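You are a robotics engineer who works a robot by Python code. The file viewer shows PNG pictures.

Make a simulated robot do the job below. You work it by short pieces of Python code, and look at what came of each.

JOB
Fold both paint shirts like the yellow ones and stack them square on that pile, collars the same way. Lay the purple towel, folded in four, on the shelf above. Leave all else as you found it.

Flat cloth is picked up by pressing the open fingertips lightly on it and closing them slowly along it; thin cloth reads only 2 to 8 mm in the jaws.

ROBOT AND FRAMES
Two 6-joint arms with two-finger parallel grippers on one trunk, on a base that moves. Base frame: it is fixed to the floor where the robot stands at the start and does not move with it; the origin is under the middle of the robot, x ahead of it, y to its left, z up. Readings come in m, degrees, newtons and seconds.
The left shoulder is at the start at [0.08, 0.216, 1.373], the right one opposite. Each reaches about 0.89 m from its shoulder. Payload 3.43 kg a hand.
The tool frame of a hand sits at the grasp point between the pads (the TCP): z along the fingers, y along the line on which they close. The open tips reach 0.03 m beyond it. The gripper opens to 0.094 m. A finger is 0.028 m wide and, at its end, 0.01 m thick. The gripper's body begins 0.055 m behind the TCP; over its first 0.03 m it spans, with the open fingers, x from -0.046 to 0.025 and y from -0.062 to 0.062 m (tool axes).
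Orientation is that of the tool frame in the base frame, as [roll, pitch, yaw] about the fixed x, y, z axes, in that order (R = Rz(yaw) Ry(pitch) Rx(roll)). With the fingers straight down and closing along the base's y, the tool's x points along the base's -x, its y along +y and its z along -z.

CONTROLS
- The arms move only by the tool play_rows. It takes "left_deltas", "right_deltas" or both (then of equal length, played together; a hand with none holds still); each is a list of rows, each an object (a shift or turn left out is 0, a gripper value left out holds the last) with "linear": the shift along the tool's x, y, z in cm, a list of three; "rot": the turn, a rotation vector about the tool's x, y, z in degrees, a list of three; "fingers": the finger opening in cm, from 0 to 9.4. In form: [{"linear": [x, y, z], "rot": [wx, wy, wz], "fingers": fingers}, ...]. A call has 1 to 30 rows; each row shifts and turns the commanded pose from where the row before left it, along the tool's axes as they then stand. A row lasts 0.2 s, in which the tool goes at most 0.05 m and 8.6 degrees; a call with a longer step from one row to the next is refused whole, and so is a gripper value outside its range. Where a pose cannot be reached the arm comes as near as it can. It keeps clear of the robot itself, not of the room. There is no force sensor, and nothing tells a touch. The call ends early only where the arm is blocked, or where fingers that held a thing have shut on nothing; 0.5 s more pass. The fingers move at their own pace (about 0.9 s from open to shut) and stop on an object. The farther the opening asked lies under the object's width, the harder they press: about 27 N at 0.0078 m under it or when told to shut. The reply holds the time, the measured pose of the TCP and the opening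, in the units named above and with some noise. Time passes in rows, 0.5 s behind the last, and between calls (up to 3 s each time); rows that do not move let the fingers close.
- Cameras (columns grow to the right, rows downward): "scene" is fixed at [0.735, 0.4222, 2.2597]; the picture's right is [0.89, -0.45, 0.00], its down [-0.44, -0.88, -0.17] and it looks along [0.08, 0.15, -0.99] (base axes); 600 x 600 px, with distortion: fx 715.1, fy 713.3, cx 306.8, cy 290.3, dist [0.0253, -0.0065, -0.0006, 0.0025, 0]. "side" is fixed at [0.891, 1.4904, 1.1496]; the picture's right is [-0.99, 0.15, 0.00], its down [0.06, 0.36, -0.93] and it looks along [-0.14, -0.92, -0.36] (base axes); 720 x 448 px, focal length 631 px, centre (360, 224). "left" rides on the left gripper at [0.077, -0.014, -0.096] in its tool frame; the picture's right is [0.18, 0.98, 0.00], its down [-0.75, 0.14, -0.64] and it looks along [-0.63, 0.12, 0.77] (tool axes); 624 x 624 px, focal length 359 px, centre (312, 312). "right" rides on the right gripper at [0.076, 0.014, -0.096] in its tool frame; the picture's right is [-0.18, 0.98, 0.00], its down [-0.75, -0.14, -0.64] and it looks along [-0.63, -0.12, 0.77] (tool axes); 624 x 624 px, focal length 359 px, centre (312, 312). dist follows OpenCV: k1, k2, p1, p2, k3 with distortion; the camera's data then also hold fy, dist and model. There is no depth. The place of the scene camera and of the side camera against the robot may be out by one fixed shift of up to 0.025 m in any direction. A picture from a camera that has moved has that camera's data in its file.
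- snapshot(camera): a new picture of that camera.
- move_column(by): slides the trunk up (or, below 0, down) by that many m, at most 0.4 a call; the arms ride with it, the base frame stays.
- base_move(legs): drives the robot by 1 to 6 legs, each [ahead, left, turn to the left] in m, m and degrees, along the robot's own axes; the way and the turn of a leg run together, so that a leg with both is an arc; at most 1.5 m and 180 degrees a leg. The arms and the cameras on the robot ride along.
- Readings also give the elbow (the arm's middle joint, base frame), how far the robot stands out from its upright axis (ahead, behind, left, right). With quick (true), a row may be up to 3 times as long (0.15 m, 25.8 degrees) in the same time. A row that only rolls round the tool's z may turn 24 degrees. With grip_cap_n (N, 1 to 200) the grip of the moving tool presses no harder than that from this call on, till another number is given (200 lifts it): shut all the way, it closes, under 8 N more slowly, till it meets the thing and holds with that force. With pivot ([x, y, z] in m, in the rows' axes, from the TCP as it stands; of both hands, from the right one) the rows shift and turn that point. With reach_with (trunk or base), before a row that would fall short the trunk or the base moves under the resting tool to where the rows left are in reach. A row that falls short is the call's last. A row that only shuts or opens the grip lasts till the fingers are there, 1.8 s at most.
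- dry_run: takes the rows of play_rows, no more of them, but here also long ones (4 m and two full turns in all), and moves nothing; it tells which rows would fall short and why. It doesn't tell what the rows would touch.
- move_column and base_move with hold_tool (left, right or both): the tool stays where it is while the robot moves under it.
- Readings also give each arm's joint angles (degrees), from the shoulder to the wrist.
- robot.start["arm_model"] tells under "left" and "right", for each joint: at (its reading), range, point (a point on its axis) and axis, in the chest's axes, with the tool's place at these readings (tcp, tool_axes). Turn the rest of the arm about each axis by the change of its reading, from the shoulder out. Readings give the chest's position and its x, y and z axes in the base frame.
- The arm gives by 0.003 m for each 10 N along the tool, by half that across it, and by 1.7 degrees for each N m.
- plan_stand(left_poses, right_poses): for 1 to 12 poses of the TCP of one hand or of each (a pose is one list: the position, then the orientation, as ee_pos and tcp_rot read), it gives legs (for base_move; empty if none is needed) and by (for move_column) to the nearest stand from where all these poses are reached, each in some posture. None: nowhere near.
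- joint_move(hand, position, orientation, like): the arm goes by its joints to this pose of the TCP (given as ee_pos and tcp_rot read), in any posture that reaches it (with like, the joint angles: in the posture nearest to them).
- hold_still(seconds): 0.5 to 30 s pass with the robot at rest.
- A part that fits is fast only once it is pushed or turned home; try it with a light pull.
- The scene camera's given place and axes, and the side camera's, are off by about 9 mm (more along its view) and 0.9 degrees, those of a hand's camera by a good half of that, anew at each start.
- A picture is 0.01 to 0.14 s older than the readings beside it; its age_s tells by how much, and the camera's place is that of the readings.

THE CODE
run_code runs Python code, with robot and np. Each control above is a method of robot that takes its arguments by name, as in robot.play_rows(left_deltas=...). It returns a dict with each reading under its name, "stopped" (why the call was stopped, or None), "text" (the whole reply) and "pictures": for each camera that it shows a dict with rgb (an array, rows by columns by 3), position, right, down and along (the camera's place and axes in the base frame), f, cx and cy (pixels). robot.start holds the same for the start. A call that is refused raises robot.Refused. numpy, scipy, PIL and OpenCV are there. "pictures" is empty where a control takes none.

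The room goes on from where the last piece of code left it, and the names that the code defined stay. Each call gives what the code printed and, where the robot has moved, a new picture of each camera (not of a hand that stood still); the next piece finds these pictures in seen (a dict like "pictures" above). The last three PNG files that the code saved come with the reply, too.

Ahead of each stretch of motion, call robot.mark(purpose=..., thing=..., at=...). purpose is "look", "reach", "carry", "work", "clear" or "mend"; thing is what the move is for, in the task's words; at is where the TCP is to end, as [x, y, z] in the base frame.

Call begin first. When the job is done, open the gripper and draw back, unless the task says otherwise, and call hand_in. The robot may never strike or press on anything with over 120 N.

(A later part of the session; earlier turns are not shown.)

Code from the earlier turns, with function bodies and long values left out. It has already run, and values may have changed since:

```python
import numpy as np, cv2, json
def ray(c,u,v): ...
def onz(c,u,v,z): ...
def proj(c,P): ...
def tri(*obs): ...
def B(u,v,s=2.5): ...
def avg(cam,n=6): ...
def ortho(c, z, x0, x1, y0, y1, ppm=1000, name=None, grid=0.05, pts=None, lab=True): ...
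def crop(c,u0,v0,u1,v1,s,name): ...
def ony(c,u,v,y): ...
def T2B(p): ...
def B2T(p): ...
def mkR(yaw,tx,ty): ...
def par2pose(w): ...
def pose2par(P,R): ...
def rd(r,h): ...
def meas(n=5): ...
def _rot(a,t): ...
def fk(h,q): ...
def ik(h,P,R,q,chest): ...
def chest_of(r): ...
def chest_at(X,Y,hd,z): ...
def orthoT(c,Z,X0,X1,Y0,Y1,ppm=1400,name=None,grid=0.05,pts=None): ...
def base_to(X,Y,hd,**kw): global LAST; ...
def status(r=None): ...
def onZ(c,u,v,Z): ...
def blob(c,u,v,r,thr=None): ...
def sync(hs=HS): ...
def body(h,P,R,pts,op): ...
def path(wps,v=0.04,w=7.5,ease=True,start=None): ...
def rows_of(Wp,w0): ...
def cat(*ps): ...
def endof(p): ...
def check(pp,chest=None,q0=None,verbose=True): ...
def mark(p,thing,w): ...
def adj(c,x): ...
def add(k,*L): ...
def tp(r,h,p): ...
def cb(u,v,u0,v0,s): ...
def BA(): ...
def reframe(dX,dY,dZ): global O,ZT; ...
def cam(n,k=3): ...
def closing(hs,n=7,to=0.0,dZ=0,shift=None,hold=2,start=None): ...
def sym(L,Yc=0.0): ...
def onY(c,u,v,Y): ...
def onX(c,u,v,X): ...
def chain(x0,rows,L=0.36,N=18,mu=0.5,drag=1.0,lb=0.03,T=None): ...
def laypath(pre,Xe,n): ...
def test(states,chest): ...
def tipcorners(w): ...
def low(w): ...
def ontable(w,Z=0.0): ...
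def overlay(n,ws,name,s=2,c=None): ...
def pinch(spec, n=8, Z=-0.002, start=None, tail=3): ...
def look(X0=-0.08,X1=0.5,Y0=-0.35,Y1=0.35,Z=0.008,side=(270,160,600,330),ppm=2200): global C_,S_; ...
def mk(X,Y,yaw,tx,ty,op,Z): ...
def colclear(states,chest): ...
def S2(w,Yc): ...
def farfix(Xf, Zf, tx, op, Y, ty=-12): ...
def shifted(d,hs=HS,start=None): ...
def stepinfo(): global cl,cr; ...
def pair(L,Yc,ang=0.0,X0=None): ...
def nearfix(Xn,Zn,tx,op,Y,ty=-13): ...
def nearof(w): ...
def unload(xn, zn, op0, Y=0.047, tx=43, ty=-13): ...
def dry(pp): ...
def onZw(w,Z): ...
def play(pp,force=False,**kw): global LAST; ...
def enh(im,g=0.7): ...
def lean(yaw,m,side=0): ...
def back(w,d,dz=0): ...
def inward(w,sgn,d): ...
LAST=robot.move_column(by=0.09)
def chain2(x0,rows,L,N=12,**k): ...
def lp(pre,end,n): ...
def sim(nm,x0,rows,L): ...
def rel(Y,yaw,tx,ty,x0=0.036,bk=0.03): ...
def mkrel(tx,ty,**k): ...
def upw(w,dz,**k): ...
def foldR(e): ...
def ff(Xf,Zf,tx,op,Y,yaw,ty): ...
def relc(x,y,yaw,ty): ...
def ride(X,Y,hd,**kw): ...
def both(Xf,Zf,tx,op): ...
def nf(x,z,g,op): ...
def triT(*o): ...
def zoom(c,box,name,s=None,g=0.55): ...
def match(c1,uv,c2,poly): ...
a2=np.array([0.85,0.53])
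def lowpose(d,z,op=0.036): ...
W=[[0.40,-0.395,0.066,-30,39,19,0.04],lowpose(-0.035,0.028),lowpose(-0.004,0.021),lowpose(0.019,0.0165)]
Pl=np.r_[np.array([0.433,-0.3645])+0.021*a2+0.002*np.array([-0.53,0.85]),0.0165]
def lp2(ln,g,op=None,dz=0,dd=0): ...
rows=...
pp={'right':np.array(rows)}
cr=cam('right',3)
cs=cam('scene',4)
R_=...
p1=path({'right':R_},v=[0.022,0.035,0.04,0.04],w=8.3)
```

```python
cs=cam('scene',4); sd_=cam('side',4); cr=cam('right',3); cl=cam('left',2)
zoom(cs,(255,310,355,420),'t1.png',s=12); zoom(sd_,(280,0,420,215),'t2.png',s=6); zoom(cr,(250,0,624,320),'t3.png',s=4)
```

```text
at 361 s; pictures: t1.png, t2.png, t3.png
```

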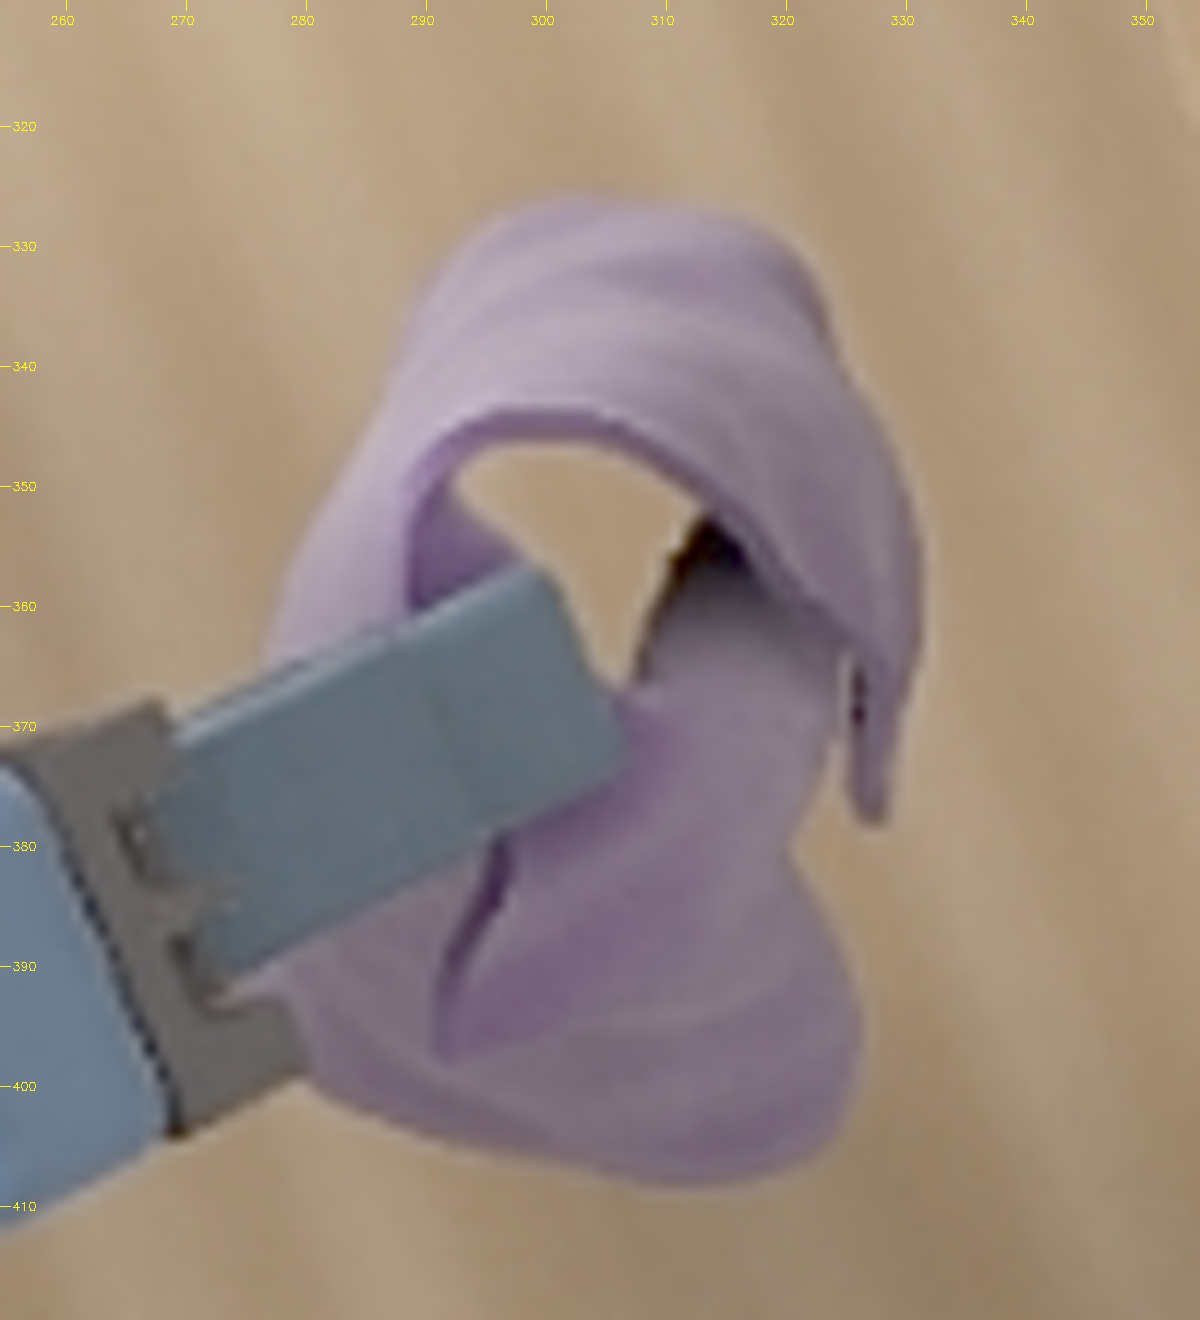

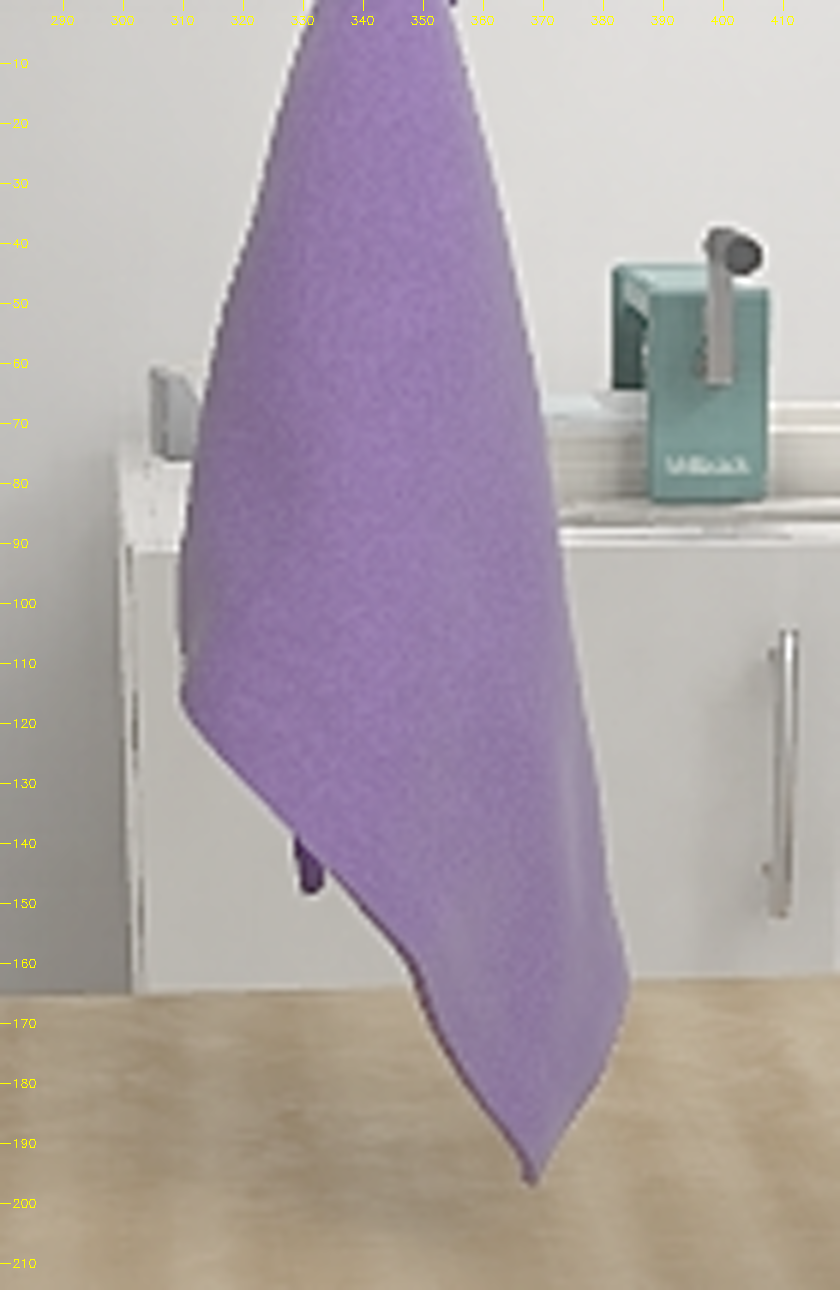

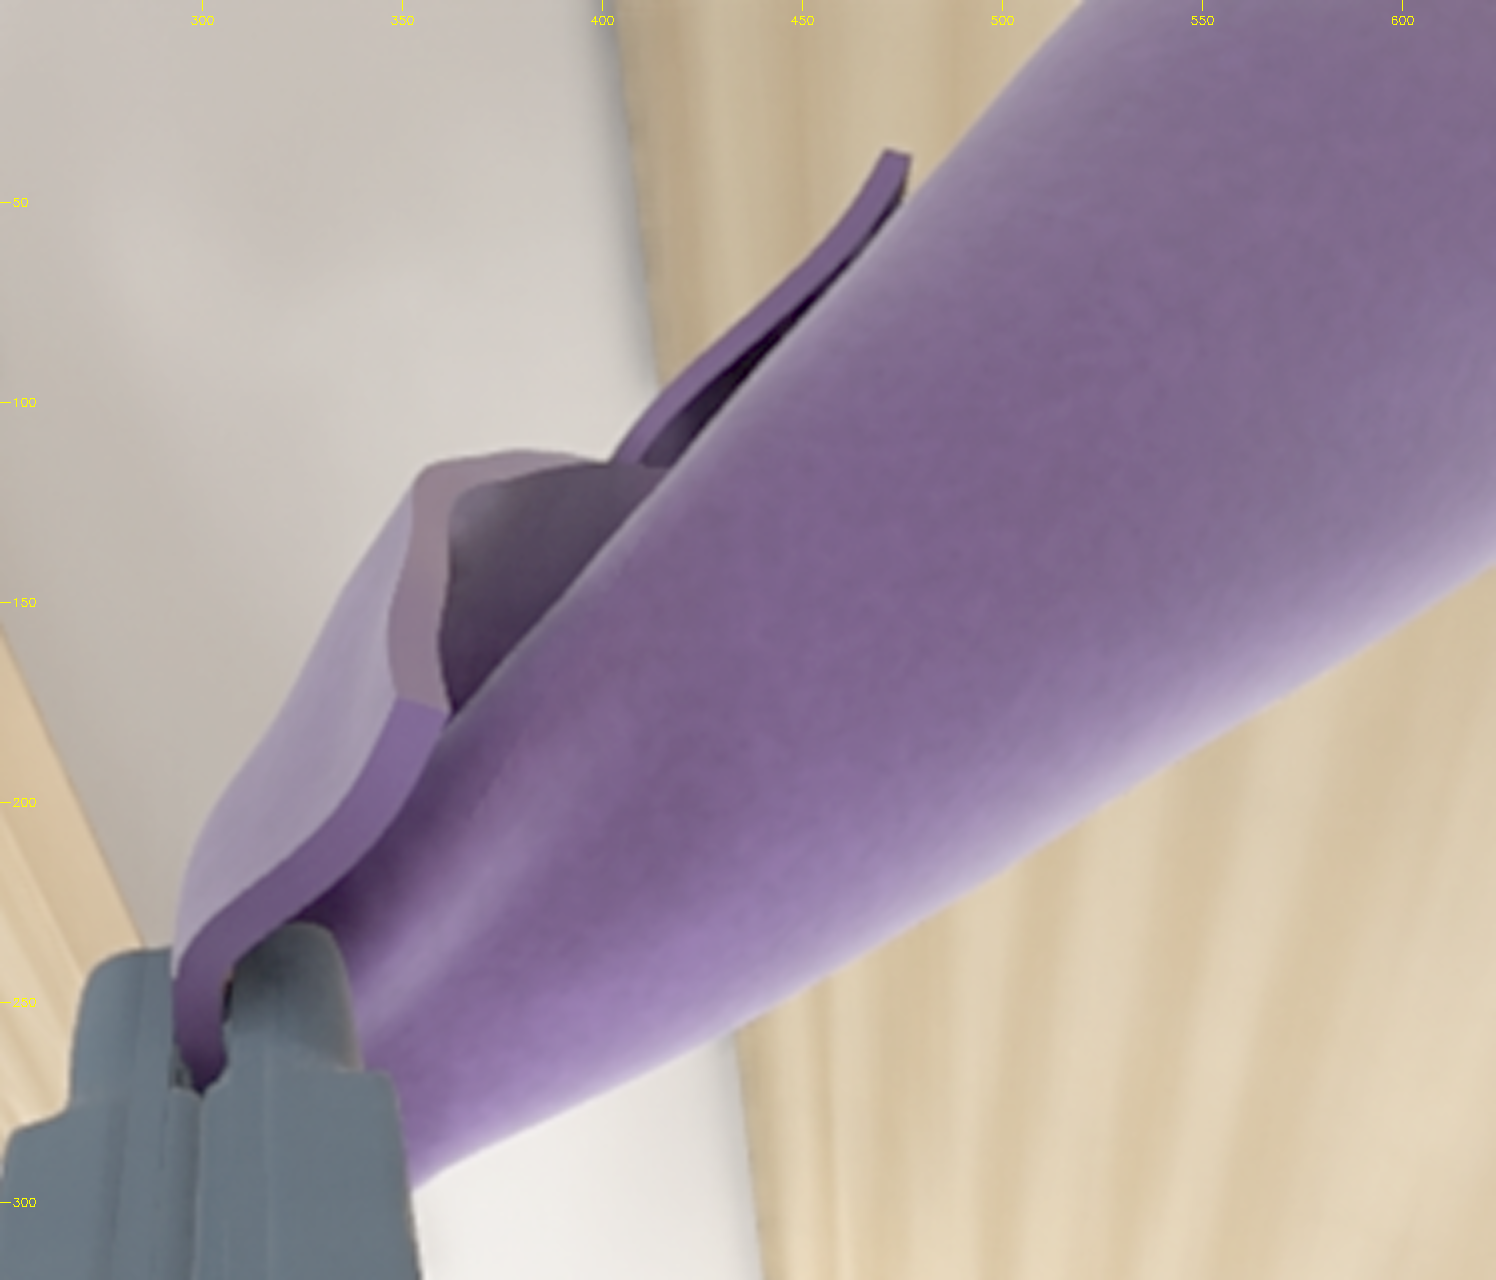

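```python
print('B1',triT((cs,327,378),(cr,474,38)))
print('B2?',onY(sd_,331,148,-0.13).round(3),'low',onY(sd_,368,197,-0.125).round(3),'rim',onY(sd_,310,117,-0.085).round(3))
for uv in ((460,60),(437,82),(415,103)): print(uv,match(cr,uv,cs,[(327,378),(327,365),(322,360),(315,352),(305,345)]))
print('A',triT((cs,291.5,397),(cr,355,175)))
AMr=robot.start['arm_model']['right']; print([(j['range']) for j in (AMr['joints'] if isinstance(AMr,dict) and 'joints' in AMr else [])] or AMr)
def rpose(P,al,lam,op=0): 
    a=np.radians(al+6); return np.r_[P,85+al,lam*np.cos(a),lam*np.sin(a),op]
for cz in (1.3125,1.40,1.48):
  c2=chest_at(-0.292,-0.015,-0.35,cz)
  for P in ((0.25,-0.05,0.37),(0.22,0.05,0.37)):
    for lam in (50,35):
        q=np.array(LAST['right_joint angles']); out=[]
        for al in range(0,181,15):
            f=min(1,al/60); w=rpose(np.array([0.295,-0.14,0.37])*(1-f)+np.array(P)*f,al,56*(1-f)+lam*f); q,e,_=ik('right',*par2pose(w),q,c2)
            if e>0.003: break
            out=(al,q.round(0).tolist())
        print(cz,P,lam,out)
```

```text
B1 (array([ 0.3346, -0.1675,  0.2138]), [0.0002, 0.0002])
B2? [ 0.327 -0.13   0.115] low [ 0.267 -0.125  0.031] rim [ 0.361 -0.085  0.175]
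(460, 60) (array([ 0.3373, -0.1605,  0.2222]), 0.0, array([327. , 373.5]))
(437, 82) (array([ 0.3386, -0.1563,  0.2395]), 0.0001, array([327. , 370.4]))
(415, 103) (array([ 0.3396, -0.1527,  0.2565]), 0.0, array([327. , 367.7]))
A (array([ 0.2663, -0.1781,  0.3558]), [0.0008, 0.0008])
{'at': [-33.67, 17.67, 0.0, 93.02, 0.0, -110.67, 33.66], 'range': [[-107.0, 107.0], [-66.0, 124.0], [0.0, 0.0], [2.0, 147.0], [-164.0, 164.0], [-115.0, 115.0], [-172.0, 172.0]], 'point': [[0.0797, -0.2158, 0.1021], [0.0797, -0.2157, 0.0002], [0.1072, -0.1974, -0.1034], [0.2007, -0.1352, -0.3339], [0.2907, -0.0752, -0.3326], [0.4588, 0.0367, -0.2563], [0.4588, 0.0368, -0.3263]], 'axis': [[0.0002, 0.0001, -1.0], [0.5544, -0.8323, 0.0], [0.0, 0.0, 0.0], [0.5544, -0.8323, 0.0], [0.7785, 0.5186, 0.3535], [0.5544, -0.8323, 0.0], [0.0004, 0.0003, -1.0]], 'slides': [False, False, False, False, False, False, False], 'tcp': [0.4589, 0.0368, -0.4613], 'tool_axes': [[-1.0, -0.0001, -0.0004], [-0.0001, 1.0, 0.0003], [0.0004, 0.0003, -1.0]]}
1.3125 (0.25, -0.05, 0.37) 50 (45, [-3.0, 29.0, 0.0, 129.0, 40.0, -113.0, -96.0])
1.3125 (0.25, -0.05, 0.37) 35 (15, [-9.0, 27.0, 0.0, 135.0, 10.0, -112.0, -83.0])
1.3125 (0.22, 0.05, 0.37) 50 (75, [-15.0, 35.0, 0.0, 117.0, 51.0, -115.0, -107.0])
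1.3125 (0.22, 0.05, 0.37) 35 (15, [-13.0, 27.0, 0.0, 136.0, 7.0, -112.0, -82.0])
1.4 (0.25, -0.05, 0.37) 50 (75, [-1.0, 26.0, 0.0, 111.0, 55.0, -113.0, -125.0])
1.4 (0.25, -0.05, 0.37) 35 (45, [-6.0, 23.0, 0.0, 124.0, 30.0, -113.0, -104.0])
1.4 (0.22, 0.05, 0.37) 50 (90, [-13.0, 30.0, 0.0, 105.0, 56.0, -113.0, -129.0])
1.4 (0.22, 0.05, 0.37) 35 (45, [-18.0, 23.0, 0.0, 125.0, 22.0, -111.0, -97.0])
1.48 (0.25, -0.05, 0.37) 50 (90, [-1.0, 26.0, 0.0, 95.0, 56.0, -113.0, -147.0])
1.48 (0.25, -0.05, 0.37) 35 (75, [-7.0, 24.0, 0.0, 107.0, 38.0, -115.0, -133.0])
1.48 (0.22, 0.05, 0.37) 50 (105, [-13.0, 30.0, 0.0, 88.0, 56.0, -113.0, -151.0])
1.48 (0.22, 0.05, 0.37) 35 (90, [-19.0, 27.0, 0.0, 101.0, 38.0, -114.0, -136.0])
at 361 s; pictures: none, as the robot has not moved
```

```python
R_=[[0.285,-0.12,0.375,128,66,3,0],[0.275,-0.10,0.38,168,74,0,0]]
L_=[[0.15,0.16,0.15,-35,42,-20,0.04],[0.16,0.12,0.17,-25,45,-35,0.034]]
p1=path({'right':R_,'left':L_},v=0.03,w=8); check(p1); print(dry(p1)['text'][:300])
```

```text
rows 13 ikerr {'left': (np.float64(0.0001), 0), 'right': (np.float64(0.0001), 0)} clear {}
   right qmin [ -27.   11.    0.  137.  -26. -103. -155.] qmax [-14.  23.   0. 140.  -7. -80. -80.] maxstep 7.0
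   left qmin [  6. -19.   0. 137.  11. -93. -55.] qmax [ 11. -13.   0. 140.  40. -77. -30.] maxstep 3.0
every row is in reach
at 361 s; pictures: scene, side
```

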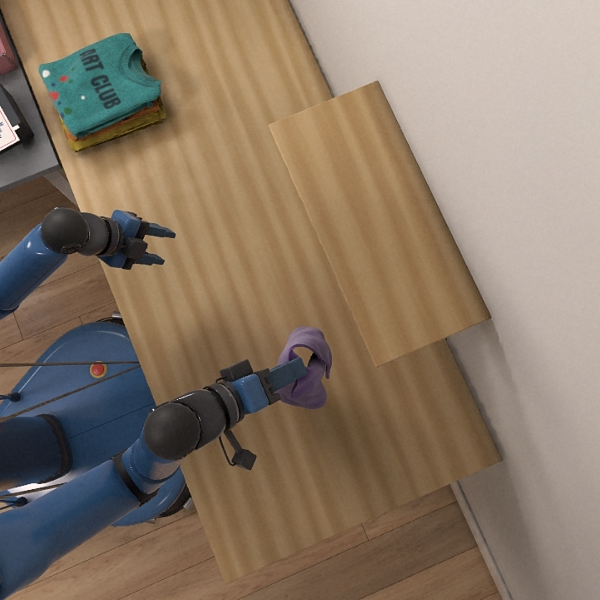

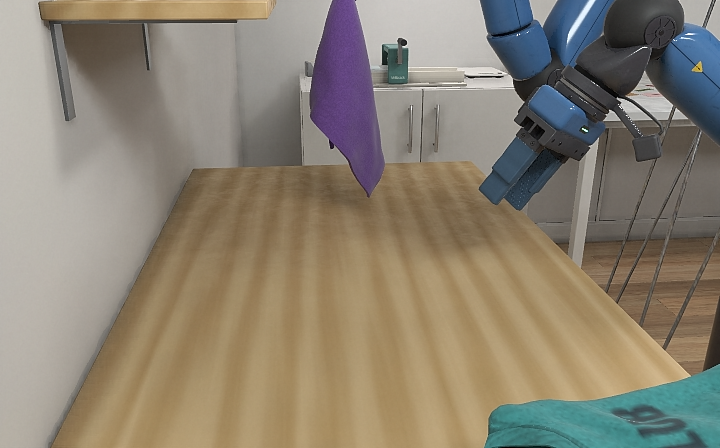

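```python
mark('work','purple towel: turn its next corner toward the left hand',R_[-1])
play(p1)
```

```text
rows 13 ikerr {'left': (np.float64(0.0001), 0), 'right': (np.float64(0.0001), 0)} clear {}
   right qmin [ -27.   11.    0.  137.  -26. -103. -155.] qmax [-14.  23.   0. 140.  -7. -80. -80.] maxstep 7.0
   left qmin [  6. -19.   0. 137.  11. -93. -55.] qmax [ 11. -13.   0. 140.  40. -77. -30.] maxstep 3.0
right at [  0.2762  -0.1003   0.3796 167.8638  73.8739  -0.1873] err mm [ 1.2 -0.3 -0.4] [-0.1 -0.1 -0.2] open 0.0038
left at [  0.1603   0.1204   0.1697 -25.1429  45.2943 -35.093 ] err mm [ 0.3  0.4 -0.3] [-0.1  0.3 -0.1] open 0.033
t 364.1 chest 1.3125
at 365 s; pictures: scene, right, left, side
```

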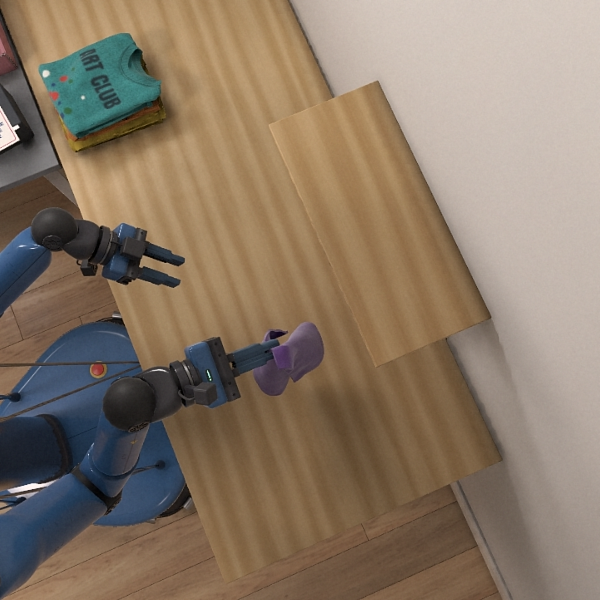

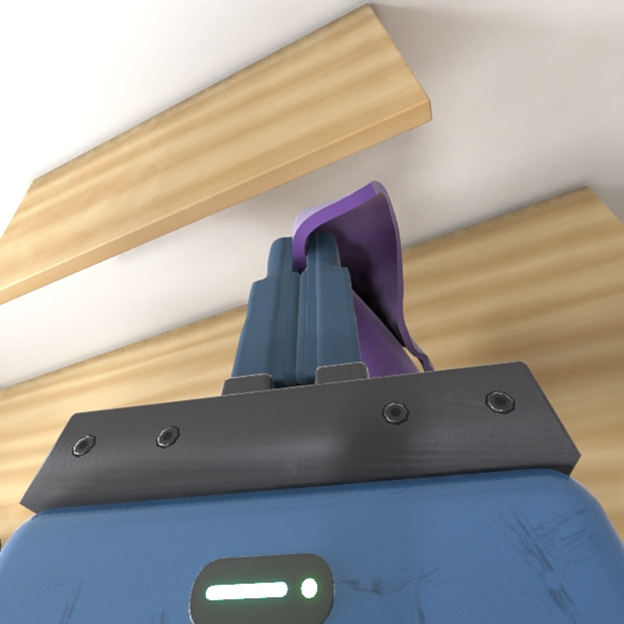

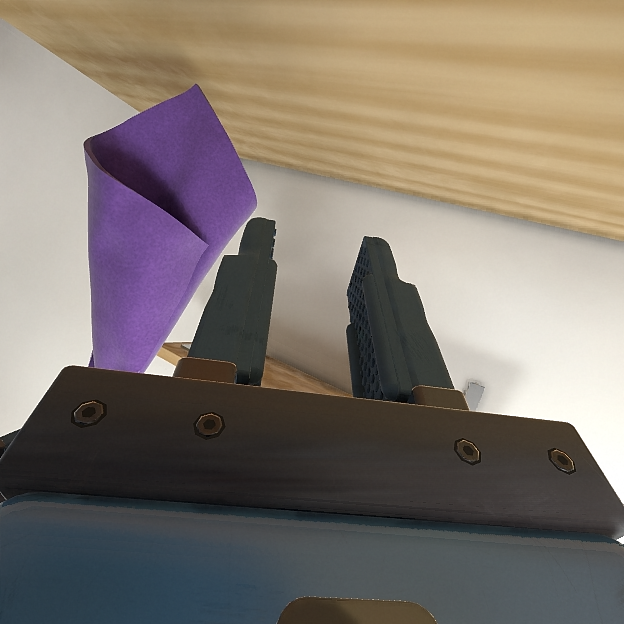

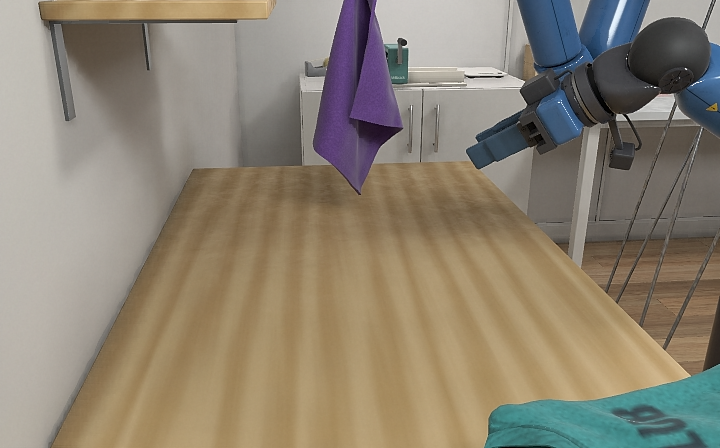

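```python
cs=cam('scene',4); sd_=cam('side',4); cl=cam('left',3)
zoom(cs,(240,305,340,405),'t1.png',s=12); zoom(sd_,(295,0,425,210),'t2.png',s=6); zoom(cl,(60,60,320,390),'t3.png',s=4)
```

```text
at 369 s; pictures: t1.png, t2.png, t3.png
```

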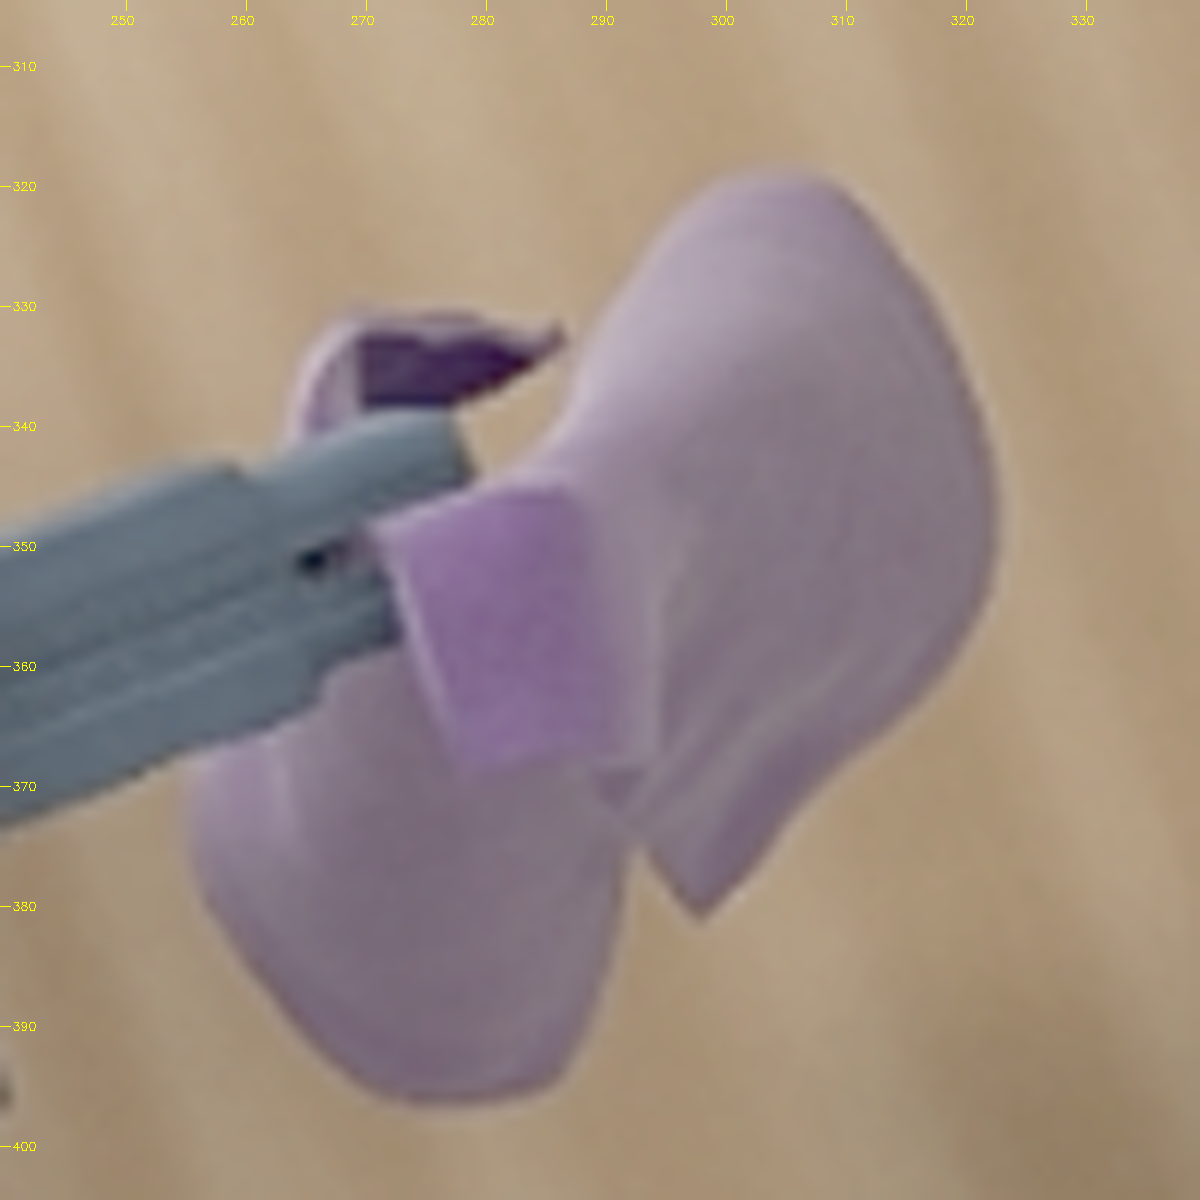

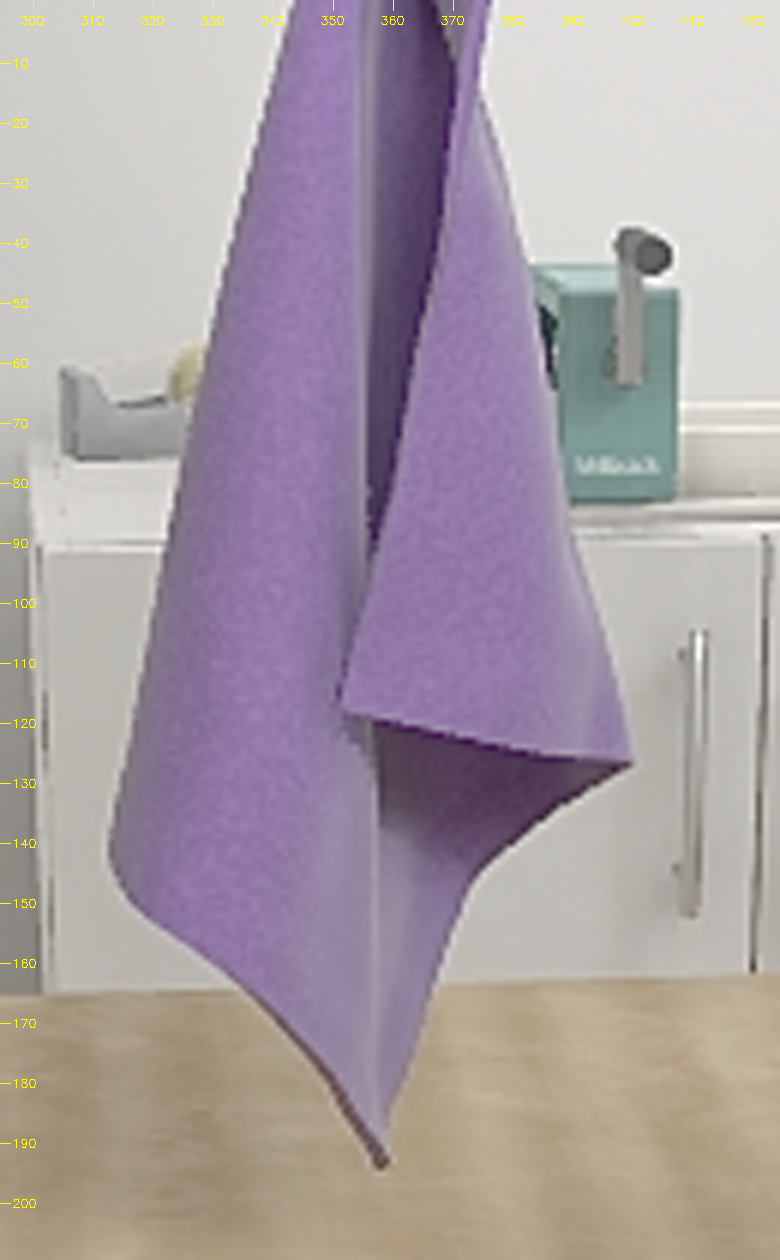

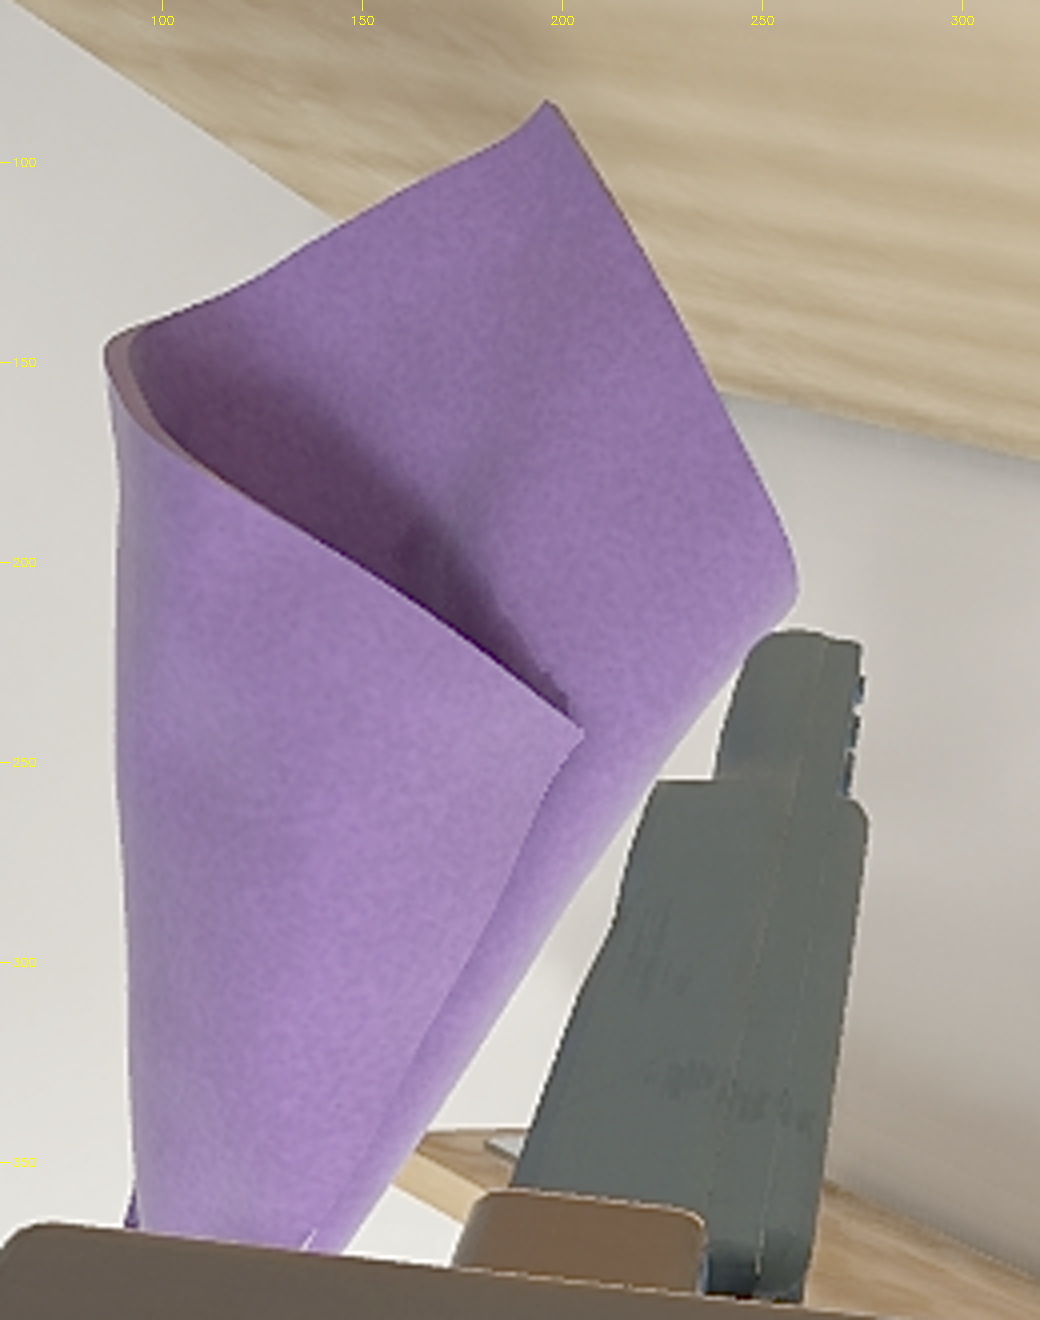

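```python
print('B1',triT((cs,286.5,332.5),(sd_,351.5,118),(cl,205,243)))
e3s=[(351.5,118),(375,122.5),(399.5,126.5)]
for uv in ((190,229),(170,213),(145,197),(120,181),(100,165)): print('e3',uv,match(cl,uv,sd_,e3s))
e1s=[(351.5,118),(356,92),(362,65),(367,38),(370,15),(373,0)]
for uv in ((196,258),(188,282),(177,308),(163,333),(147,365)): print('e1',uv,match(cl,uv,sd_,e1s))
lob=[(357,194),(348,180),(332,162),(316,150),(312.5,142)]
for uv in ((215,112),(238,157),(252,185),(259,205)): print('lobe',uv,match(cl,uv,sd_,lob))
print('low',triT((cl,197,85),(sd_,358,194)))
orthoT(cs,0.17,0.15,0.42,-0.22,0.05,ppm=4500,name='t1.png',grid=0.025)
```

```text
B1 (array([ 0.3001, -0.0615,  0.1778]), [0.0008, 0.0012, 0.0013])
e3 (190, 229) (array([ 0.2745, -0.0603,  0.1715]), 0.0, array([368.5, 121.3]))
e3 (170, 213) (array([ 0.2331, -0.0433,  0.1663]), 0.0005, array([397.8, 126.2]))
e3 (145, 197) (array([ 0.23  , -0.0704,  0.1607]), 0.0005, array([397. , 126.1]))
e3 (120, 181) (array([ 0.2278, -0.1005,  0.1546]), 0.0005, array([395.3, 125.8]))
e3 (100, 165) (array([ 0.2186, -0.116 ,  0.1489]), 0.0015, array([399.5, 126.5]))
e1 (196, 258) (array([ 0.2963, -0.0637,  0.195 ]), 0.0003, array([353.7, 105.4]))
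e1 (188, 282) (array([ 0.2922, -0.0606,  0.2189]), 0.0, array([356.6,  89.2]))
e1 (177, 308) (array([ 0.2867, -0.0585,  0.2446]), 0.0003, array([360.6,  71.5]))
e1 (163, 333) (array([ 0.2812, -0.0604,  0.2704]), 0.0003, array([364.2,  52.9]))
e1 (147, 365) (array([ 0.2757, -0.0622,  0.3033]), 0.0002, array([368.2,  28.5]))
lobe (215, 112) (array([ 0.2953, -0.0947,  0.0583]), 0.0001, array([352.7, 187.2]))
lobe (238, 157) (array([ 0.3134, -0.0676,  0.0892]), 0.0, array([342.5, 173.8]))
lobe (252, 185) (array([ 0.3269, -0.0518,  0.1089]), 0.0001, array([334.2, 164.5]))
lobe (259, 205) (array([ 0.3426, -0.0478,  0.1236]), 0.0001, array([323.7, 155.8]))
low (array([ 0.2848, -0.1153,  0.0404]), [0.0004, 0.0004])
at 369 s; pictures: t1.png
```

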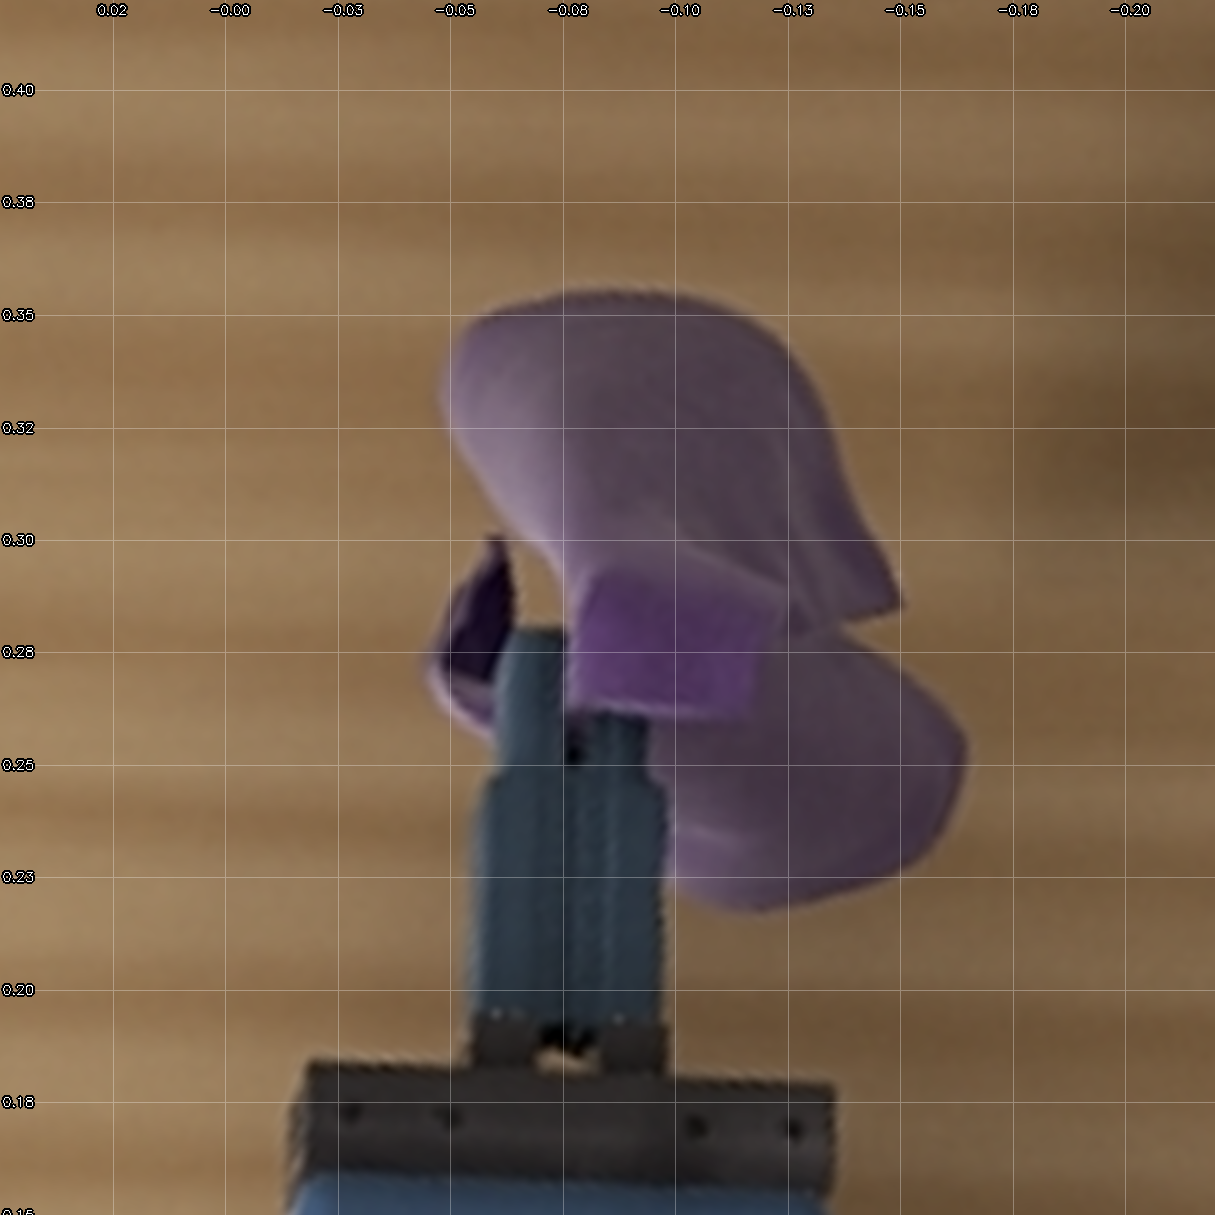

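```python
ch=chest_of(LAST)
def azp(P,az,lam,yaw0,op=0):
    a=np.radians(az); return np.r_[P,yaw0+az,lam*np.cos(a),lam*np.sin(a),op]
for P in ((0.27,-0.08,0.38),(0.24,-0.02,0.38),(0.30,0.0,0.38)):
  for lam in (74,88):
    for yaw0 in (168,155):
        q=np.array(LAST['right_joint angles']); out=[]
        for az in range(0,91,10):
            f=min(1,az/40); w=azp(np.array([0.275,-0.10,0.38])*(1-f)+np.array(P)*f,az,74*(1-f)+lam*f,168*(1-f)+yaw0*f); q,e,_=ik('right',*par2pose(w),q,ch)
            if e>0.002: break
            out=(az,q.round(0).tolist())
        print(P,lam,yaw0,out)
for P in ((0.25,0.0,0.19),(0.29,0.02,0.19)):
  for az in (270,255,240):
    for lam in (60,75):
        out=[]
        for yaw0 in (0,180):
            w=azp(P,az-360,lam,yaw0,0.04); q,e,_=ik('left',*par2pose(w),np.array([20,10,0,100,60,-80,-40 if yaw0==0 else -150.]),ch); out.append((round(float(e),3),q.round(0).tolist()))
        print('L',P,az,lam,out)
```

```text
(0.27, -0.08, 0.38) 74 168 (20, [-14.0, 10.0, 0.0, 142.0, 7.0, -78.0, -171.0])
(0.27, -0.08, 0.38) 74 155 (30, [-7.0, 11.0, 0.0, 140.0, 23.0, -80.0, -169.0])
(0.27, -0.08, 0.38) 88 168 (20, [-13.0, 5.0, 0.0, 141.0, 7.0, -65.0, -172.0])
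(0.27, -0.08, 0.38) 88 155 (20, [-13.0, 5.0, 0.0, 141.0, 7.0, -65.0, -166.0])
(0.24, -0.02, 0.38) 74 168 (20, [-20.0, 9.0, 0.0, 143.0, -0.0, -78.0, -168.0])
(0.24, -0.02, 0.38) 74 155 (40, [-14.0, 11.0, 0.0, 141.0, 26.0, -80.0, -168.0])
(0.24, -0.02, 0.38) 88 168 (20, [-20.0, 4.0, 0.0, 142.0, -0.0, -65.0, -168.0])
(0.24, -0.02, 0.38) 88 155 (30, [-16.0, 2.0, 0.0, 141.0, 16.0, -60.0, -168.0])
(0.3, 0.0, 0.38) 74 168 (20, [-20.0, 13.0, 0.0, 137.0, 0.0, -76.0, -168.0])
(0.3, 0.0, 0.38) 74 155 (40, [-15.0, 18.0, 0.0, 129.0, 25.0, -76.0, -169.0])
(0.3, 0.0, 0.38) 88 168 (20, [-20.0, 8.0, 0.0, 137.0, 0.0, -64.0, -168.0])
(0.3, 0.0, 0.38) 88 155 (30, [-17.0, 8.0, 0.0, 133.0, 16.0, -58.0, -168.0])
L (0.25, 0.0, 0.19) 270 60 [(0.0, [1.0, 20.0, 0.0, 96.0, 63.0, -103.0, -68.0]), (0.265, [1.0, 20.0, 0.0, 96.0, 63.0, -103.0, -172.0])]
L (0.25, 0.0, 0.19) 270 75 [(0.0, [4.0, 18.0, 0.0, 88.0, 76.0, -97.0, -75.0]), (0.291, [4.0, 18.0, 0.0, 88.0, 76.0, -97.0, -172.0])]
L (0.25, 0.0, 0.19) 255 60 [(0.0, [0.0, 28.0, 0.0, 83.0, 65.0, -112.0, -78.0]), (0.301, [0.0, 28.0, 0.0, 83.0, 65.0, -112.0, -172.0])]
L (0.25, 0.0, 0.19) 255 75 [(0.0, [3.0, 28.0, 0.0, 73.0, 78.0, -109.0, -84.0]), (0.32, [3.0, 28.0, 0.0, 73.0, 78.0, -109.0, -172.0])]
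L (0.25, 0.0, 0.19) 240 60 [(0.03, [-2.0, 37.0, 0.0, 68.0, 63.0, -115.0, -91.0]), (0.354, [-2.0, 39.0, 0.0, 61.0, 67.0, -115.0, -172.0])]
L (0.25, 0.0, 0.19) 240 75 [(0.022, [0.0, 39.0, 0.0, 54.0, 74.0, -115.0, -95.0]), (0.373, [0.0, 41.0, 0.0, 47.0, 76.0, -115.0, -172.0])]
L (0.29, 0.02, 0.19) 270 60 [(0.0, [3.0, 26.0, 0.0, 86.0, 63.0, -103.0, -72.0]), (0.279, [3.0, 26.0, 0.0, 86.0, 63.0, -103.0, -172.0])]
L (0.29, 0.02, 0.19) 270 75 [(0.0, [6.0, 25.0, 0.0, 78.0, 76.0, -98.0, -79.0]), (0.305, [6.0, 25.0, 0.0, 78.0, 76.0, -98.0, -172.0])]
L (0.29, 0.02, 0.19) 255 60 [(0.0, [2.0, 35.0, 0.0, 71.0, 64.0, -112.0, -84.0]), (0.321, [2.0, 35.0, 0.0, 71.0, 64.0, -112.0, -172.0])]
L (0.29, 0.02, 0.19) 255 75 [(0.0, [4.0, 36.0, 0.0, 60.0, 76.0, -110.0, -90.0]), (0.342, [4.0, 36.0, 0.0, 59.0, 76.0, -110.0, -172.0])]
L (0.29, 0.02, 0.19) 240 60 [(0.022, [0.0, 45.0, 0.0, 52.0, 60.0, -115.0, -99.0]), (0.382, [0.0, 47.0, 0.0, 46.0, 62.0, -115.0, -172.0])]
L (0.29, 0.02, 0.19) 240 75 [(0.013, [2.0, 51.0, 0.0, 30.0, 68.0, -115.0, -108.0]), (0.415, [2.0, 53.0, 0.0, 25.0, 68.0, -115.0, -172.0])]
at 369 s; pictures: none, as the robot has not moved
```

```python
res=[]
for cz in (1.3125,1.40,1.47):
  c2=chest_at(-0.292,-0.015,-0.35,cz)
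  for X in (0.14,0.19,0.24):
    for Y in (-0.08,-0.02,0.04):
        P=np.array([X,Y,0.375]); q=np.array(LAST['right_joint angles']); best=None
        for az in range(0,71,5):
            w=azp(P,az,76,166); q2,e,_=ik('right',*par2pose(w),q,c2)
            if e<0.001 and q2[6]>-169 and q2[3]<145: best=(az,q2.copy()); q=q2
            elif best: break
        if not best: continue
        az=best[0]; a=np.radians(az); Rz=np.array([[np.cos(a),-np.sin(a)],[np.sin(a),np.cos(a)]])
        G=np.r_[P[:2]+Rz@np.array([0.024-0.028,0.038]),0.19]
        for lam in (50,65):
            ql=np.array([2,25,0,85,63,-100,-70.]); bl=None
            for laz in range(280,199,-5):
                w=azp(G,laz-360,lam,0,0.04); q2,e,_=ik('left',*par2pose(w),ql,c2)
                if e<0.001 and q2[5]>-113 and q2[3]>20: bl=(laz,q2.copy()); ql=q2
                elif bl: break
            if bl: res.append((bl[0]-180-az,cz,X,Y,az,lam,bl[0],best[1].round(0).tolist(),bl[1].round(0).tolist()))
res.sort()
for r in res[:14]: print(r)
print([r[:7] for r in res if r[1]==1.3125][:5])
```

```text
(10, 1.47, 0.24, -0.02, 25, 50, 215, [-25.0, -11.0, 0.0, 126.0, 0.0, -40.0, -166.0], [-8.0, 48.0, 0.0, 24.0, 34.0, -109.0, -136.0])
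(25, 1.47, 0.19, -0.08, 20, 50, 225, [-21.0, -22.0, 0.0, 136.0, -2.0, -37.0, -164.0], [-13.0, 29.0, 0.0, 58.0, 45.0, -112.0, -114.0])
(25, 1.47, 0.19, -0.08, 20, 65, 225, [-21.0, -22.0, 0.0, 136.0, -2.0, -37.0, -164.0], [-10.0, 39.0, 0.0, 31.0, 52.0, -110.0, -125.0])
(25, 1.47, 0.24, 0.04, 30, 65, 235, [-32.0, -6.0, 0.0, 122.0, -2.0, -40.0, -164.0], [5.0, 45.0, 0.0, 20.0, 48.0, -110.0, -132.0])
(30, 1.47, 0.14, -0.08, 20, 50, 230, [-28.0, -31.0, 0.0, 140.0, -13.0, -34.0, -153.0], [-13.0, 17.0, 0.0, 77.0, 48.0, -113.0, -105.0])
(30, 1.47, 0.24, -0.08, 15, 50, 225, [-22.0, -14.0, 0.0, 129.0, -10.0, -40.0, -157.0], [-11.0, 44.0, 0.0, 32.0, 41.0, -105.0, -123.0])
(35, 1.4, 0.24, -0.08, 20, 65, 235, [-17.0, -8.0, 0.0, 138.0, 4.0, -54.0, -169.0], [-7.0, 37.0, 0.0, 48.0, 60.0, -113.0, -107.0])
(35, 1.47, 0.14, -0.08, 20, 65, 235, [-28.0, -31.0, 0.0, 140.0, -13.0, -34.0, -153.0], [-9.0, 18.0, 0.0, 66.0, 60.0, -111.0, -107.0])
(35, 1.47, 0.14, -0.02, 30, 50, 245, [-32.0, -26.0, 0.0, 138.0, -3.0, -36.0, -163.0], [-3.0, 8.0, 0.0, 90.0, 50.0, -111.0, -98.0])
(35, 1.47, 0.14, -0.02, 30, 65, 245, [-32.0, -26.0, 0.0, 138.0, -3.0, -36.0, -163.0], [1.0, 11.0, 0.0, 77.0, 62.0, -112.0, -104.0])
(35, 1.47, 0.19, -0.02, 25, 50, 240, [-31.0, -18.0, 0.0, 132.0, -8.0, -39.0, -158.0], [-3.0, 19.0, 0.0, 74.0, 48.0, -112.0, -105.0])
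(35, 1.47, 0.19, -0.02, 25, 65, 240, [-31.0, -18.0, 0.0, 132.0, -8.0, -39.0, -158.0], [0.0, 24.0, 0.0, 58.0, 58.0, -112.0, -112.0])
(35, 1.47, 0.19, 0.04, 35, 50, 250, [-33.0, -13.0, 0.0, 128.0, 3.0, -40.0, -169.0], [5.0, 13.0, 0.0, 82.0, 49.0, -113.0, -102.0])
(35, 1.47, 0.24, -0.02, 25, 65, 240, [-25.0, -11.0, 0.0, 126.0, 0.0, -40.0, -166.0], [0.0, 37.0, 0.0, 35.0, 56.0, -107.0, -120.0])
[(55, 1.3125, 0.24, -0.02, 25, 65, 260), (55, 1.3125, 0.24, 0.04, 30, 65, 265), (60, 1.3125, 0.24, -0.02, 25, 50, 265), (65, 1.3125, 0.19, 0.04, 25, 65, 270), (65, 1.3125, 0.24, -0.08, 5, 65, 250)]
at 369 s; pictures: none, as the robot has not moved
```

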